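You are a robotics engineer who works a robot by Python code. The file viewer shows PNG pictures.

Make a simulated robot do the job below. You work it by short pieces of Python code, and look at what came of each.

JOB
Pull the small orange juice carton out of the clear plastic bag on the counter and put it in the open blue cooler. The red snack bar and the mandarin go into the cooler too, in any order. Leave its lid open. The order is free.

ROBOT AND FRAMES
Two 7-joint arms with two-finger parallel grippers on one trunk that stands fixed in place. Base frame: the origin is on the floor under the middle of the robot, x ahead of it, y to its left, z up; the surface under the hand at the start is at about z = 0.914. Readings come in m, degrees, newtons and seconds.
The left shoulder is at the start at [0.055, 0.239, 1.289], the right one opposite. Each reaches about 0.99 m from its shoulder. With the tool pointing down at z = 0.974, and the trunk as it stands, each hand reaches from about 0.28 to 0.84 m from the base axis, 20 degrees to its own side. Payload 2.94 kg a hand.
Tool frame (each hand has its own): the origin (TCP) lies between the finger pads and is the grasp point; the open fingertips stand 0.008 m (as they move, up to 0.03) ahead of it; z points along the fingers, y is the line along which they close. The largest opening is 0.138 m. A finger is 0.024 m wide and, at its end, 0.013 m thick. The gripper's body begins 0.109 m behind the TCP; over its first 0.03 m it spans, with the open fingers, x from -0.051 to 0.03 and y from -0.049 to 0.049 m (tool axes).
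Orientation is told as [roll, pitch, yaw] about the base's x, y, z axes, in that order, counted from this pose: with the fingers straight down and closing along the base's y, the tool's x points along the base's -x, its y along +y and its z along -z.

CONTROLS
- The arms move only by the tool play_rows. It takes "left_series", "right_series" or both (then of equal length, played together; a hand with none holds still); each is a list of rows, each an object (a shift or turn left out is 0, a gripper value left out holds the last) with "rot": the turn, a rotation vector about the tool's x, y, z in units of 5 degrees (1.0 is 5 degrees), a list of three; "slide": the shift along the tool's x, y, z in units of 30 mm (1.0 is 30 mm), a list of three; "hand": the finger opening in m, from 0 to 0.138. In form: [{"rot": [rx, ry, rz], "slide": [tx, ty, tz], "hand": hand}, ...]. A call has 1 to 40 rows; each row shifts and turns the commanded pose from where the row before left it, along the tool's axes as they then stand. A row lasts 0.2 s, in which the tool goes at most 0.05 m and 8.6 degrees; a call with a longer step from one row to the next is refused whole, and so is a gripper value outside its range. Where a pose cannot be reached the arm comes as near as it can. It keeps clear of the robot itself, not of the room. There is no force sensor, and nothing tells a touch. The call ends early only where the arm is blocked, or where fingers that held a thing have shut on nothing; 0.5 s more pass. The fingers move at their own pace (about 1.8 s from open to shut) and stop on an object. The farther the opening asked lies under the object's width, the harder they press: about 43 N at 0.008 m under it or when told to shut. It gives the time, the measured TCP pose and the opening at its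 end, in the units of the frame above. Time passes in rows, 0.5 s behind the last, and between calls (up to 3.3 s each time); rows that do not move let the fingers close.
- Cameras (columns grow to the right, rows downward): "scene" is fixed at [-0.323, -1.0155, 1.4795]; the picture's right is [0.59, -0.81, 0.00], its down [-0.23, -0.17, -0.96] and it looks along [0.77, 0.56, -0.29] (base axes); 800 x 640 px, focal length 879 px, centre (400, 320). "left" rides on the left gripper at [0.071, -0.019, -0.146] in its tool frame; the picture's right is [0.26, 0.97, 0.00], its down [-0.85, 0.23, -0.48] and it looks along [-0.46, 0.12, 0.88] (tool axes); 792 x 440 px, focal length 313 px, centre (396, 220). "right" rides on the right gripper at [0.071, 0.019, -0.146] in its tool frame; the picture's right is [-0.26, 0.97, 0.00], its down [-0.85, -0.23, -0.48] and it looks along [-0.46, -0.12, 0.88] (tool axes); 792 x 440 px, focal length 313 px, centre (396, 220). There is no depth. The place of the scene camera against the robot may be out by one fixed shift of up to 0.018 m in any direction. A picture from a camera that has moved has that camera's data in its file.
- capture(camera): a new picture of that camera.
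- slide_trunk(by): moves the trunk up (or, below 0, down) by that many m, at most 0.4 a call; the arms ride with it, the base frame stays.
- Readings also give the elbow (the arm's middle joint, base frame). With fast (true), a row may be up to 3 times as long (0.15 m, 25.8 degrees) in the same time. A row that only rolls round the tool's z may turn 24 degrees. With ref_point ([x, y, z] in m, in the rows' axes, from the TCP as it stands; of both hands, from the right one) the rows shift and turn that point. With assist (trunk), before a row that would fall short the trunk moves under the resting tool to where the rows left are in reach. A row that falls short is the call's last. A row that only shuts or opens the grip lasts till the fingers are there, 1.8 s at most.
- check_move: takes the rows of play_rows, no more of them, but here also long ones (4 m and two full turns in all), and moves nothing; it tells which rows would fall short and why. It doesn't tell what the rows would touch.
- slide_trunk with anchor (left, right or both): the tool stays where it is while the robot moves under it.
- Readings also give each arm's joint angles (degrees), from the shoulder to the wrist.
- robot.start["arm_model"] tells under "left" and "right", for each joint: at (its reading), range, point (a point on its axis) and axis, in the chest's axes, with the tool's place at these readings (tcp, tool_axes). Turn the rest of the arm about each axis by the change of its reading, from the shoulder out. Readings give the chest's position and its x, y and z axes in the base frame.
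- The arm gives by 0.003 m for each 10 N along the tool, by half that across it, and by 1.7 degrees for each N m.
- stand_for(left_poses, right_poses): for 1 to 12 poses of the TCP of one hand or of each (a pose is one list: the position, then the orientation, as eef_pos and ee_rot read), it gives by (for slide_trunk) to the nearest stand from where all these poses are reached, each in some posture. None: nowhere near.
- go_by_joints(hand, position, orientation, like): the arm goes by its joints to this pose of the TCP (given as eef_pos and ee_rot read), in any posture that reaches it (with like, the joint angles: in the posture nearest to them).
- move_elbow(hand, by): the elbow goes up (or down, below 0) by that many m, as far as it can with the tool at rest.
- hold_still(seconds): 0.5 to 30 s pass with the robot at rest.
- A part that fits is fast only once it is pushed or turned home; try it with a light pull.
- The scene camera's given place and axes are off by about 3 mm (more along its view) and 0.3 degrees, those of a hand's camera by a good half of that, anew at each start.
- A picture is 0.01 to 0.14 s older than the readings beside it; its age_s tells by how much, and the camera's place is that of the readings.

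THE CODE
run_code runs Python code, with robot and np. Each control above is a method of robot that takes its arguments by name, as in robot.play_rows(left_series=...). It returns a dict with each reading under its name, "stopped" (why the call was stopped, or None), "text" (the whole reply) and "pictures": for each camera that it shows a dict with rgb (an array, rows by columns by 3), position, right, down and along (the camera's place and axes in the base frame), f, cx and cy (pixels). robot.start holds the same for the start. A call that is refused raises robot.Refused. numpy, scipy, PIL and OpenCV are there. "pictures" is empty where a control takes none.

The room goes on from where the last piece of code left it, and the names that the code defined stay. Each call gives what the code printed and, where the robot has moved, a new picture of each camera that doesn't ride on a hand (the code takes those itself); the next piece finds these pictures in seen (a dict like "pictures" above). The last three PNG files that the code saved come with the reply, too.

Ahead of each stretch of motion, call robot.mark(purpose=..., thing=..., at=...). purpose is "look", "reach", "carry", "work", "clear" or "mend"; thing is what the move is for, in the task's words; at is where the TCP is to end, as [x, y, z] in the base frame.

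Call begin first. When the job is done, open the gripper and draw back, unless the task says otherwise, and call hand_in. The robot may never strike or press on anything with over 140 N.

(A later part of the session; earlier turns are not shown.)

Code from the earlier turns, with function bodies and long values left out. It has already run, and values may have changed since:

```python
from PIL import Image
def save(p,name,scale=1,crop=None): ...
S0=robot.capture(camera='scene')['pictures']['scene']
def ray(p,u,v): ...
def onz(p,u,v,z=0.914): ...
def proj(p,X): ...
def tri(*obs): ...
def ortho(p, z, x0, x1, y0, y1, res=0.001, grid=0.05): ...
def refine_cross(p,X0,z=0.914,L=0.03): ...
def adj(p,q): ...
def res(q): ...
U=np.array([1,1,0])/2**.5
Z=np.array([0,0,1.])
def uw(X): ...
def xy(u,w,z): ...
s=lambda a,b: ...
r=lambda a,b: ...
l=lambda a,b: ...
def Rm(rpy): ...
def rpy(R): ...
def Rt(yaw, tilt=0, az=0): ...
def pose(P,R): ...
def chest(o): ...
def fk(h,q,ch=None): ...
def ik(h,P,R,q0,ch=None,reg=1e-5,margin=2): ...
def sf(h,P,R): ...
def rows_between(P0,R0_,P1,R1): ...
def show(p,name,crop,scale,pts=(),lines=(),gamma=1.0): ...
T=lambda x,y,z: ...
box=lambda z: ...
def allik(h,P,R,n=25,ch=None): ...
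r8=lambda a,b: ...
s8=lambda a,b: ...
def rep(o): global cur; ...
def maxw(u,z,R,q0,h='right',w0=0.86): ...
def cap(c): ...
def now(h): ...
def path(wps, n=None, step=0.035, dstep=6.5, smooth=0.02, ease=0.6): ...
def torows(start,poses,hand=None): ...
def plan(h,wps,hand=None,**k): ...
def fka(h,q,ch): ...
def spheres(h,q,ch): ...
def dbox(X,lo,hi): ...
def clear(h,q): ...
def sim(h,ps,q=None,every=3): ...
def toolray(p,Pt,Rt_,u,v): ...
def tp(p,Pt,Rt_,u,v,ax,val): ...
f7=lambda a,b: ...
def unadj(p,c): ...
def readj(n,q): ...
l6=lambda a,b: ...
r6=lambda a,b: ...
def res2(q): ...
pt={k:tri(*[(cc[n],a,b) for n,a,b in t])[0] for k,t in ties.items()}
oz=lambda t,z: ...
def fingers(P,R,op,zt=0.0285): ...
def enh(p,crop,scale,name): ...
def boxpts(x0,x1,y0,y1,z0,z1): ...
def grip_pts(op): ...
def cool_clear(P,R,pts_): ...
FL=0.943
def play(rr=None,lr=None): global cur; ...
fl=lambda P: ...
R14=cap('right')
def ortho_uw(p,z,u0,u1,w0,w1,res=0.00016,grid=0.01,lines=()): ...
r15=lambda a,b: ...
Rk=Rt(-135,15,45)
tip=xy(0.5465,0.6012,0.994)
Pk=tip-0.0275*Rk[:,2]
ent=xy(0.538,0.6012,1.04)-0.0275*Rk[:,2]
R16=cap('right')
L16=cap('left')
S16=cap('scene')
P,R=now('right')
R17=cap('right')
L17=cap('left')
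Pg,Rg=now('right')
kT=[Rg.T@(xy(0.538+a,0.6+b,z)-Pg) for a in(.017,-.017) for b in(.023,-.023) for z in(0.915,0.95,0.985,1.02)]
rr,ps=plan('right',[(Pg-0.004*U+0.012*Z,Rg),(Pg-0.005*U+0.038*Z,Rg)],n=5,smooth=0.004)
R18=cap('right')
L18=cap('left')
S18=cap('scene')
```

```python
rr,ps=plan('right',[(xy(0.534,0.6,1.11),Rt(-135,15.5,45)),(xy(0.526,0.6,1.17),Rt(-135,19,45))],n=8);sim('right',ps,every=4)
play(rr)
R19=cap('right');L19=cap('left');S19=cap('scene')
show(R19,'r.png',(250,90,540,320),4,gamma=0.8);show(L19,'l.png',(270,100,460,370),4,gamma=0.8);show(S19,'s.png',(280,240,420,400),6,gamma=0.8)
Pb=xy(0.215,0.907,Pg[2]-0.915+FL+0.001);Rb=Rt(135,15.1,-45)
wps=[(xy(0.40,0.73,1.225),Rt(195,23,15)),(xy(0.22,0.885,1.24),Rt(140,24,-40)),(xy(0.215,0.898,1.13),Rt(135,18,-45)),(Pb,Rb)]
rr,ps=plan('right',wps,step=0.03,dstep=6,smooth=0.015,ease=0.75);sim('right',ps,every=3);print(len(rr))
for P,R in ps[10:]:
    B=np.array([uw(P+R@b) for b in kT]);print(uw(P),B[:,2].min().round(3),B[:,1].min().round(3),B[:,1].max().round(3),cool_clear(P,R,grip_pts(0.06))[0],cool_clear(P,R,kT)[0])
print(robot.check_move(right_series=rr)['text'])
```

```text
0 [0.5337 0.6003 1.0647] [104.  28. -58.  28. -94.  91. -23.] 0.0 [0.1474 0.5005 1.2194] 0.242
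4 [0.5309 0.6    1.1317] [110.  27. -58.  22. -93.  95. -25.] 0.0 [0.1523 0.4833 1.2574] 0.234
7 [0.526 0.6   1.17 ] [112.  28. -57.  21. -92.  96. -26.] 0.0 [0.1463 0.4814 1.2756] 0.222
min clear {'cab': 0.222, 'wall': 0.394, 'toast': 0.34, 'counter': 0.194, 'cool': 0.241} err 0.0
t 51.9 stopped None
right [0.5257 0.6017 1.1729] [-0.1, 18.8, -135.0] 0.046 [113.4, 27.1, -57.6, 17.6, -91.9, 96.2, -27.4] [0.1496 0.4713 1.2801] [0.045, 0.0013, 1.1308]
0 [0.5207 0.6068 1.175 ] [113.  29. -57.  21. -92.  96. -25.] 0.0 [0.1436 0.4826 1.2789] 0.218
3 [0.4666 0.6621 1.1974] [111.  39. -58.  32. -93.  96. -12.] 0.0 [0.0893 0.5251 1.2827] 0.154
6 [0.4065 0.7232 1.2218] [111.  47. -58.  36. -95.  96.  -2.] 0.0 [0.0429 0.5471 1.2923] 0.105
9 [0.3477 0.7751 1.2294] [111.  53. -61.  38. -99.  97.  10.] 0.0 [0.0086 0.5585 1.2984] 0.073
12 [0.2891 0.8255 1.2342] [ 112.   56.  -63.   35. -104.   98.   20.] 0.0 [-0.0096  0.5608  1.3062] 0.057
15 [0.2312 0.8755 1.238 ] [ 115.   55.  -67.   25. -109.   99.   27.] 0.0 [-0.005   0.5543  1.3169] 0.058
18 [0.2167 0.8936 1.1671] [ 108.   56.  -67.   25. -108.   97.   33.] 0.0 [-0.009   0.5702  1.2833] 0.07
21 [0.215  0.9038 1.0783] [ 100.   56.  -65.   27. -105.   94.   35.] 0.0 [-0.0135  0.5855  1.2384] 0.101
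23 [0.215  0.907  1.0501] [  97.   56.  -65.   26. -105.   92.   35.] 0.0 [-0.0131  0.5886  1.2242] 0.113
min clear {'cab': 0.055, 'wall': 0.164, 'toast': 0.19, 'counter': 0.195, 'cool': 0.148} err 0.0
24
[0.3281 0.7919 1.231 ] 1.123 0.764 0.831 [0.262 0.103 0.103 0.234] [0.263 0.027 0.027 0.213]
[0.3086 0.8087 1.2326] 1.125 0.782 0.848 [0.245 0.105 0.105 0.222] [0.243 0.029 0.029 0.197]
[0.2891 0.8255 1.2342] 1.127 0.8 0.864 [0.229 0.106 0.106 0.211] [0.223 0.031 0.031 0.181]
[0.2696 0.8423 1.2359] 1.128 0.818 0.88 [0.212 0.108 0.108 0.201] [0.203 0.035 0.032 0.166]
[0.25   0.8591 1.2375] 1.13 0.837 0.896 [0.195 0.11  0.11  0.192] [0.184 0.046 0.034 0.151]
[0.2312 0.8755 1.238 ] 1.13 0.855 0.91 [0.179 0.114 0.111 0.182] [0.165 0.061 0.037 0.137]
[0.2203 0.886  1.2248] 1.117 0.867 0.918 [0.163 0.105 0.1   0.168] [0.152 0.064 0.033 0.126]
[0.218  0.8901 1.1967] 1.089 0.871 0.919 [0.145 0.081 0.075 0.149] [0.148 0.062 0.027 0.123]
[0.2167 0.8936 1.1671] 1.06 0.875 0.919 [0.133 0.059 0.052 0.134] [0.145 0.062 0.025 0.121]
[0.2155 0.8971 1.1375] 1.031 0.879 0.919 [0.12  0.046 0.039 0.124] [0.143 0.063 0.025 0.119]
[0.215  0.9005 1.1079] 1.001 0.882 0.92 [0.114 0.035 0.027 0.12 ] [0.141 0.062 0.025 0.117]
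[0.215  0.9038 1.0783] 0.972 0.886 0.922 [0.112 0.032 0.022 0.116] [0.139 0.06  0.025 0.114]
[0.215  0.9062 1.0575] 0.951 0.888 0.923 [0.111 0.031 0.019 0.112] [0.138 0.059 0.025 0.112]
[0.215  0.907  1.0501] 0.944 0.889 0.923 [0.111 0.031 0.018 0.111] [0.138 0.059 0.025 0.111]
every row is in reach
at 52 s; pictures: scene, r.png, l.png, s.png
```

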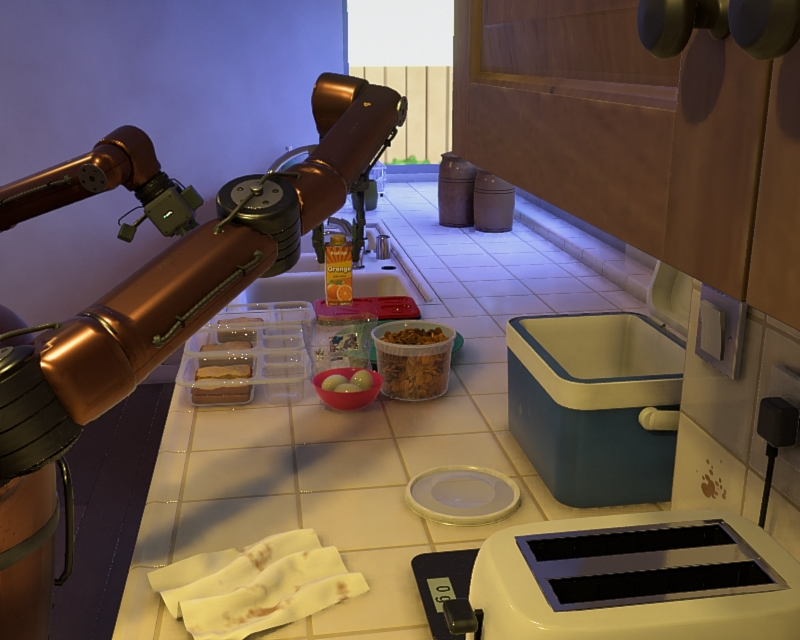

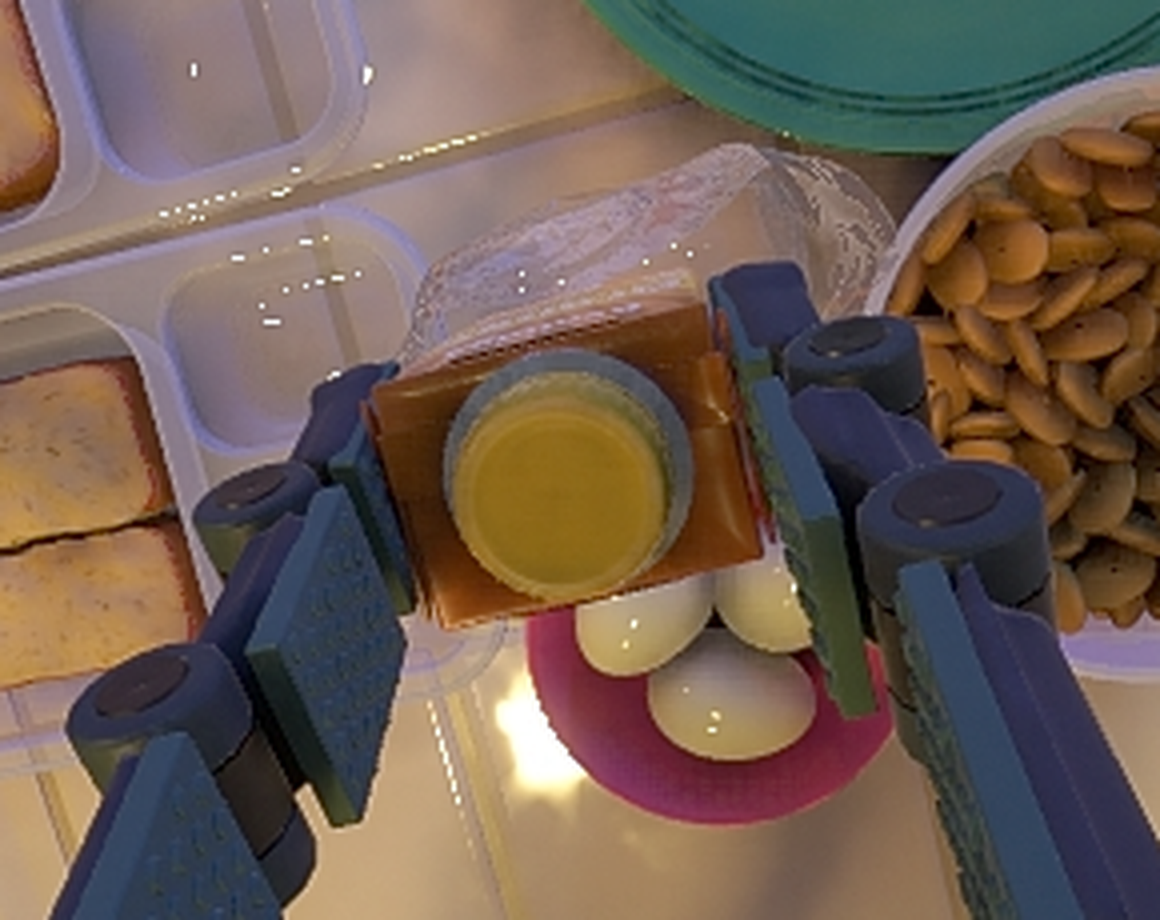

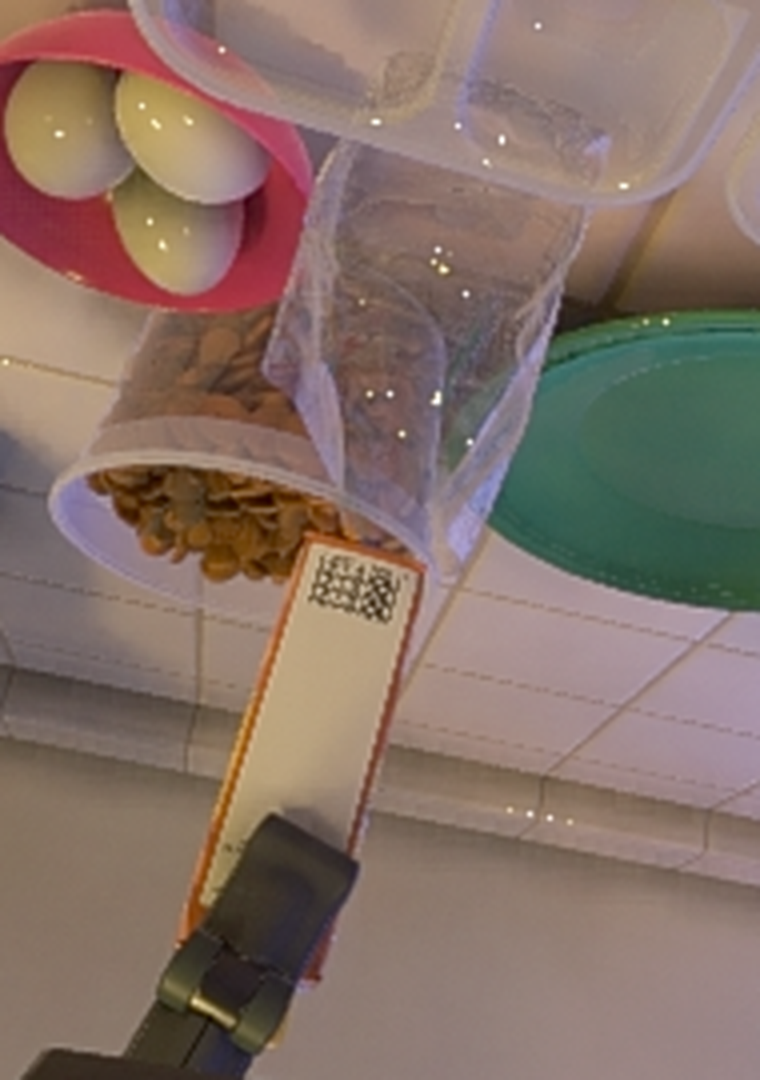

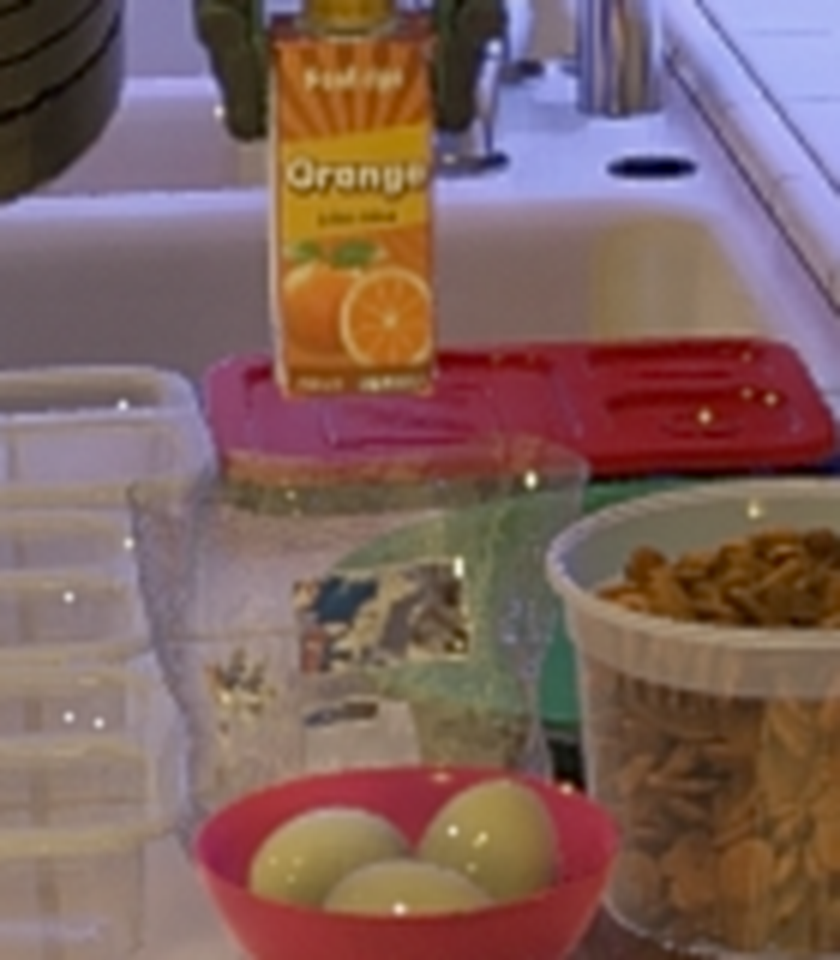

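```python
P,R=now('right')
X,e=tri((L19,270+305/4,100+533/4),(S19,280+285/6,240+397/6));print('bottom corner',uw(X),e,'as gripped',uw(Pg+Rg@R.T@(X-P)))
print('mandarin',uw(onz(R14,638/1.5,197/1.5,FL+0.026)))
robot.mark(purpose='carry',thing='orange juice carton',at=fl(Pb))
wps[-1]=(Pb+0.001*Z,Rb)
rr,ps=plan('right',wps,step=0.03,dstep=6,smooth=0.015,ease=0.8)
play(rr)
R20=cap('right');S20=cap('scene')
show(R20,'r.png',(0,0,792,440),2,[],[],0.7);show(S20,'s.png',(480,200,720,520),3,gamma=0.7)
```

```text
bottom corner [0.5176 0.5791 1.0679] [array([ 0. , -0.1]), array([-0. , -0.1])] as gripped [0.5241 0.577  0.9168]
mandarin [0.1906 0.9814 0.969 ]
t 57.0 stopped None
right [0.2142 0.9055 1.0495] [0.0, 15.2, 134.9] 0.046 [96.6, 55.9, -62.8, 27.6, -106.4, 92.9, 36.1] [-0.0147  0.5873  1.2207] [0.0441, -0.0001, 1.1311]
at 57 s; pictures: scene, r.png, s.png
```

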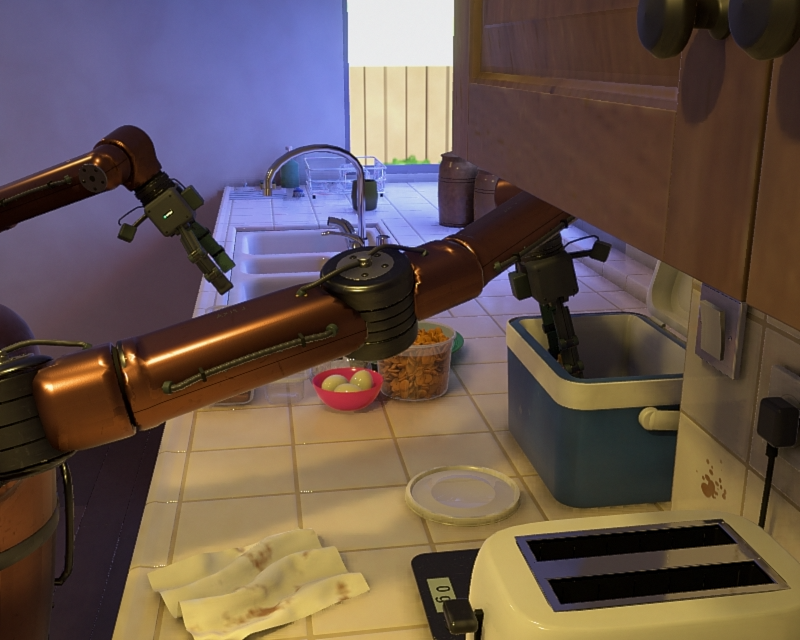

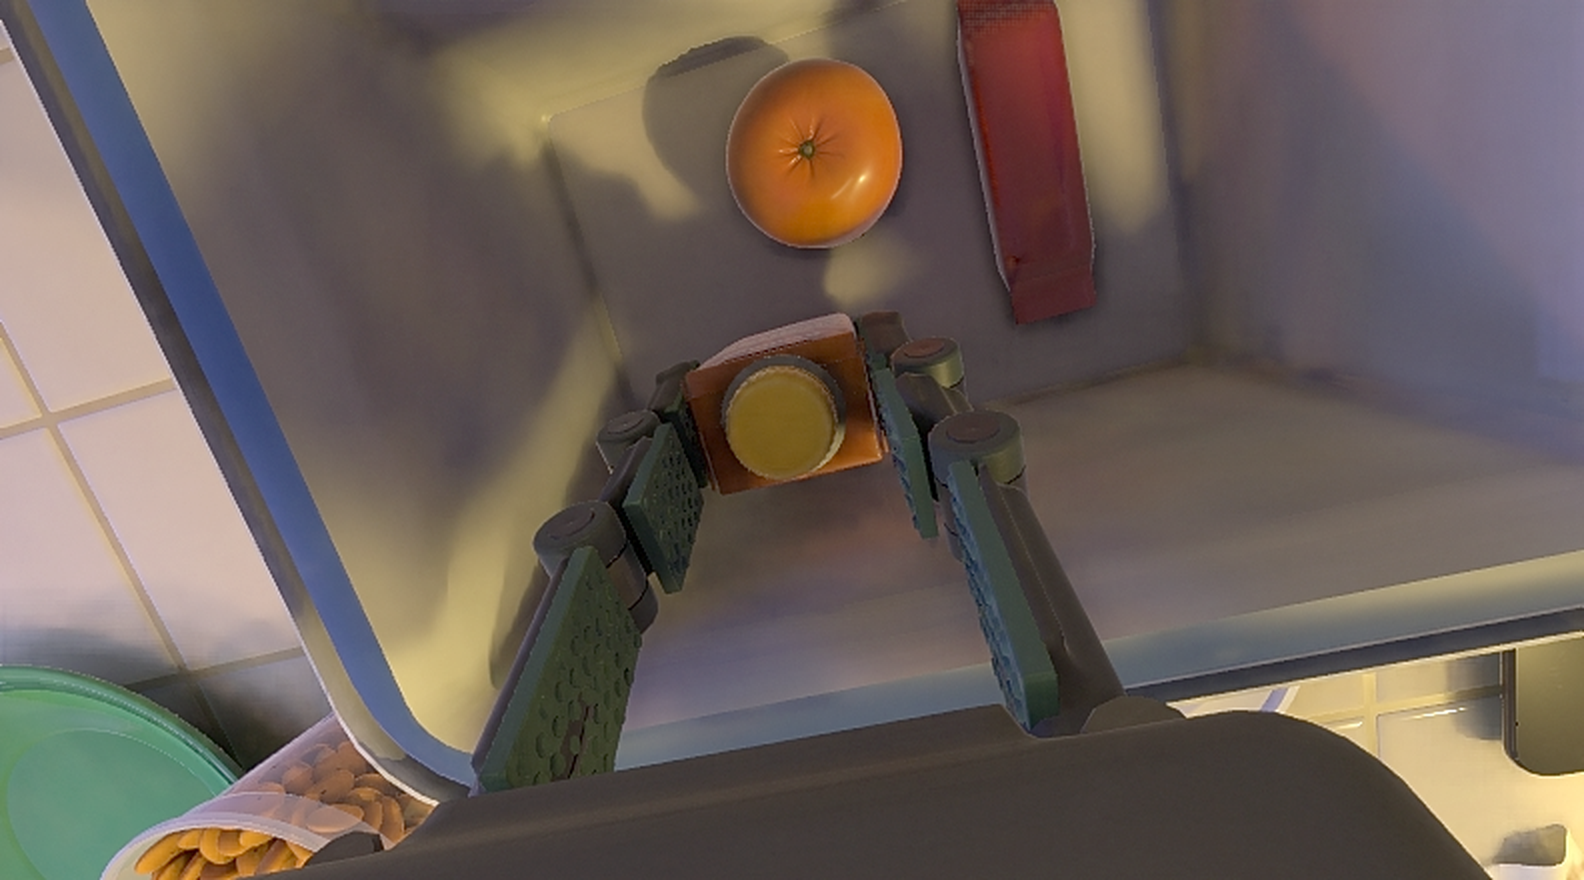

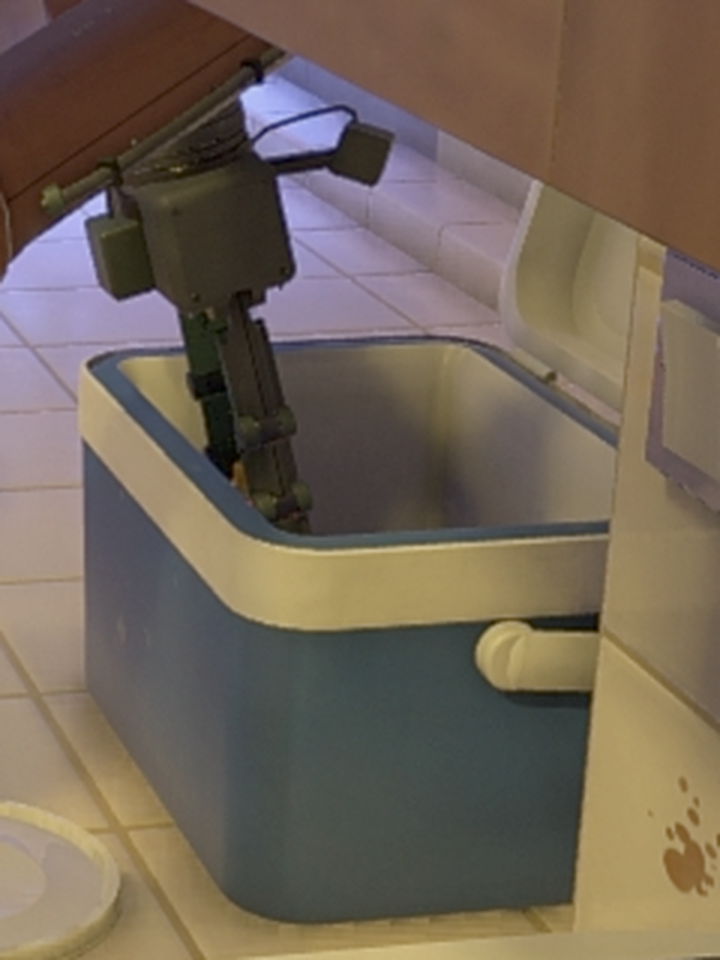

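```python
X,e=tri((R20,807/2,150/2),(R14,635/1.5,195/1.5));print('stem',uw(X),e,'floor',X[2]-0.0445)
P,R=now('right')
Pout=xy(0.215,0.885,1.16);Rout=Rt(138,18,-42)
Pd=P-0.003*Z
robot.mark(purpose='clear',thing='orange juice carton',at=fl(Pout))
rr=torows((P,R),[(Pd,R)])+[{},{'hand':0.068}]+torows((Pd,R),path([(Pd,R),(xy(0.2145,0.899,1.10),R),(Pout,Rout)],n=6))
play(rr)
R21=cap('right');show(R21,'r.png',(0,0,792,440),2,[],[],0.7)
```

```text
stem [0.1922 0.9803 0.9834] [array([-0.4, -0.1]), array([0.2, 0.2])] floor 0.9388639780084693
t 59.7 stopped None
right [0.215 0.884 1.159] [-0.2, 17.9, 137.9] 0.068 [106.7, 56.8, -64.2, 27.0, -108.1, 99.3, 32.4] [-0.0151  0.5731  1.277 ] [0.0439, 0.0002, 1.1311]
at 60 s; pictures: scene, r.png
```

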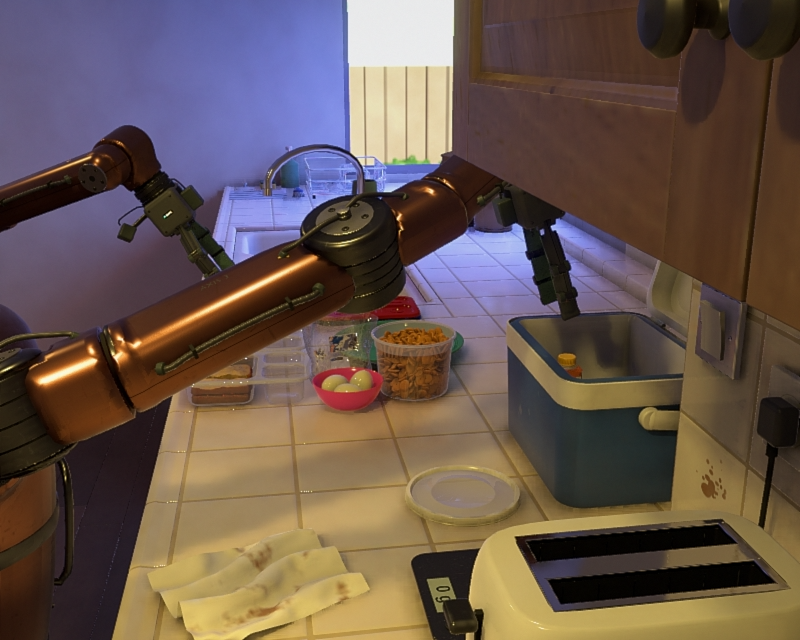

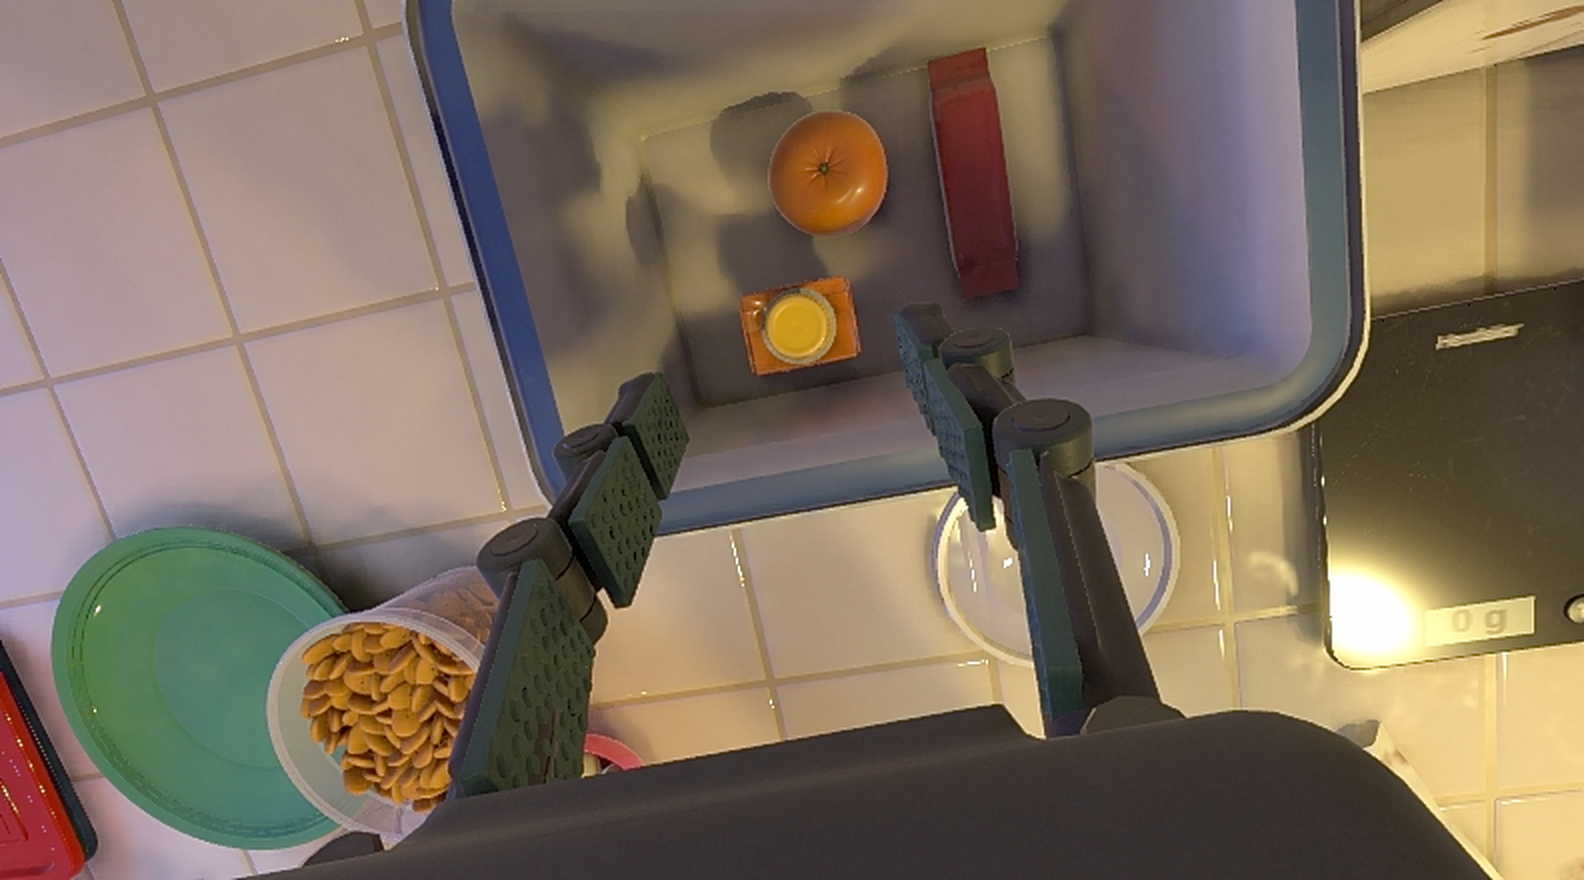

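```python
Pend=xy(0.30,0.73,1.17);Rend=Rt(160,22,-20)
robot.mark(purpose='clear',thing='open blue cooler',at=fl(Pend))
rr,ps=plan('right',[(Pend,Rend)],hand=0.138,step=0.04);q=sim('right',ps,every=0)
assert clear('right',q)['cab']>0.03
play(rr)
L22=cap('left');S22=cap('scene');save(L22,'l.png',2)
Image.fromarray(np.vstack([S0['rgb'][270:640,130:770],S22['rgb'][270:640,130:770]])).resize((1280,1480),Image.LANCZOS).save('cmp.png')
```

```text
min clear {'cab': 0.059, 'wall': 0.191, 'toast': 0.187, 'counter': 0.208, 'cool': 0.221} err 0.0
t 61.6 stopped None
right [0.3007 0.7308 1.1703] [0.3, 22.0, 160.0] 0.1375 [103.4, 61.8, -58.8, 64.6, -101.2, 102.0, 43.1] [-0.0467  0.5867  1.265 ] [0.0447, 0.0004, 1.129]
at 62 s; pictures: scene, l.png, cmp.png
```

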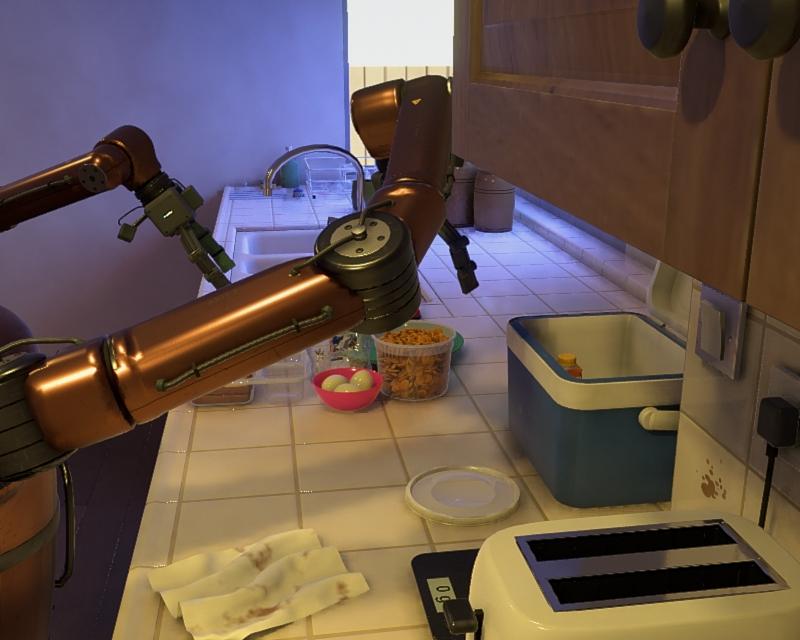

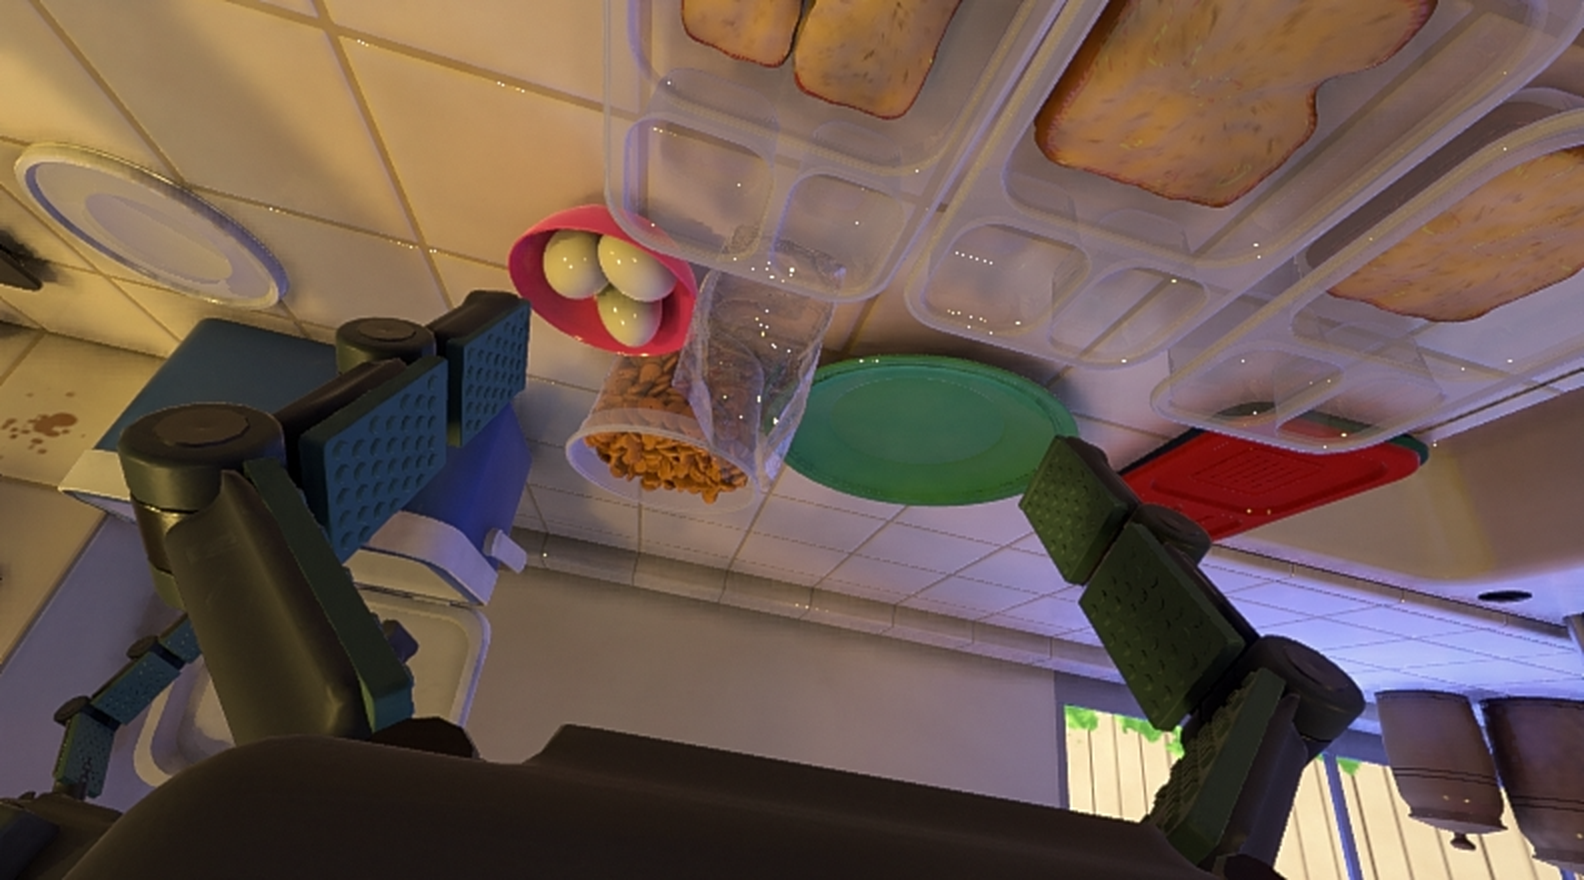

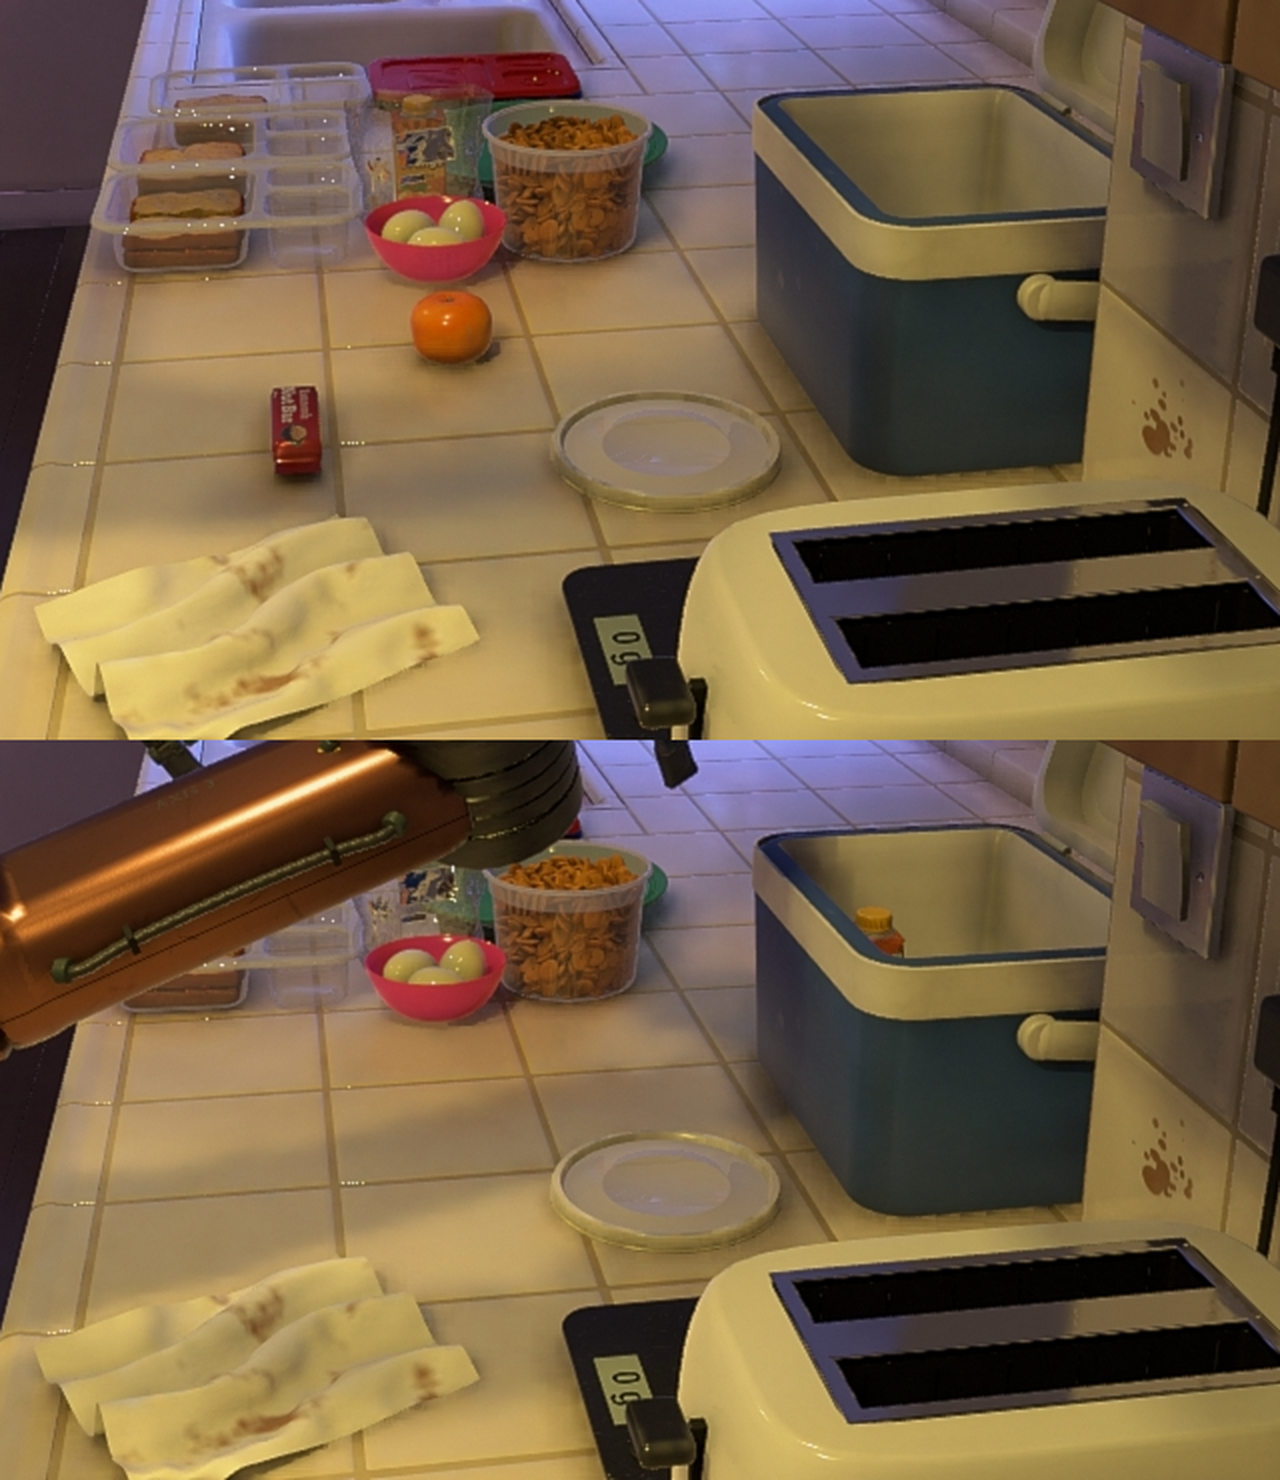

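Request:
hand_in()

```text
Handed in.
```

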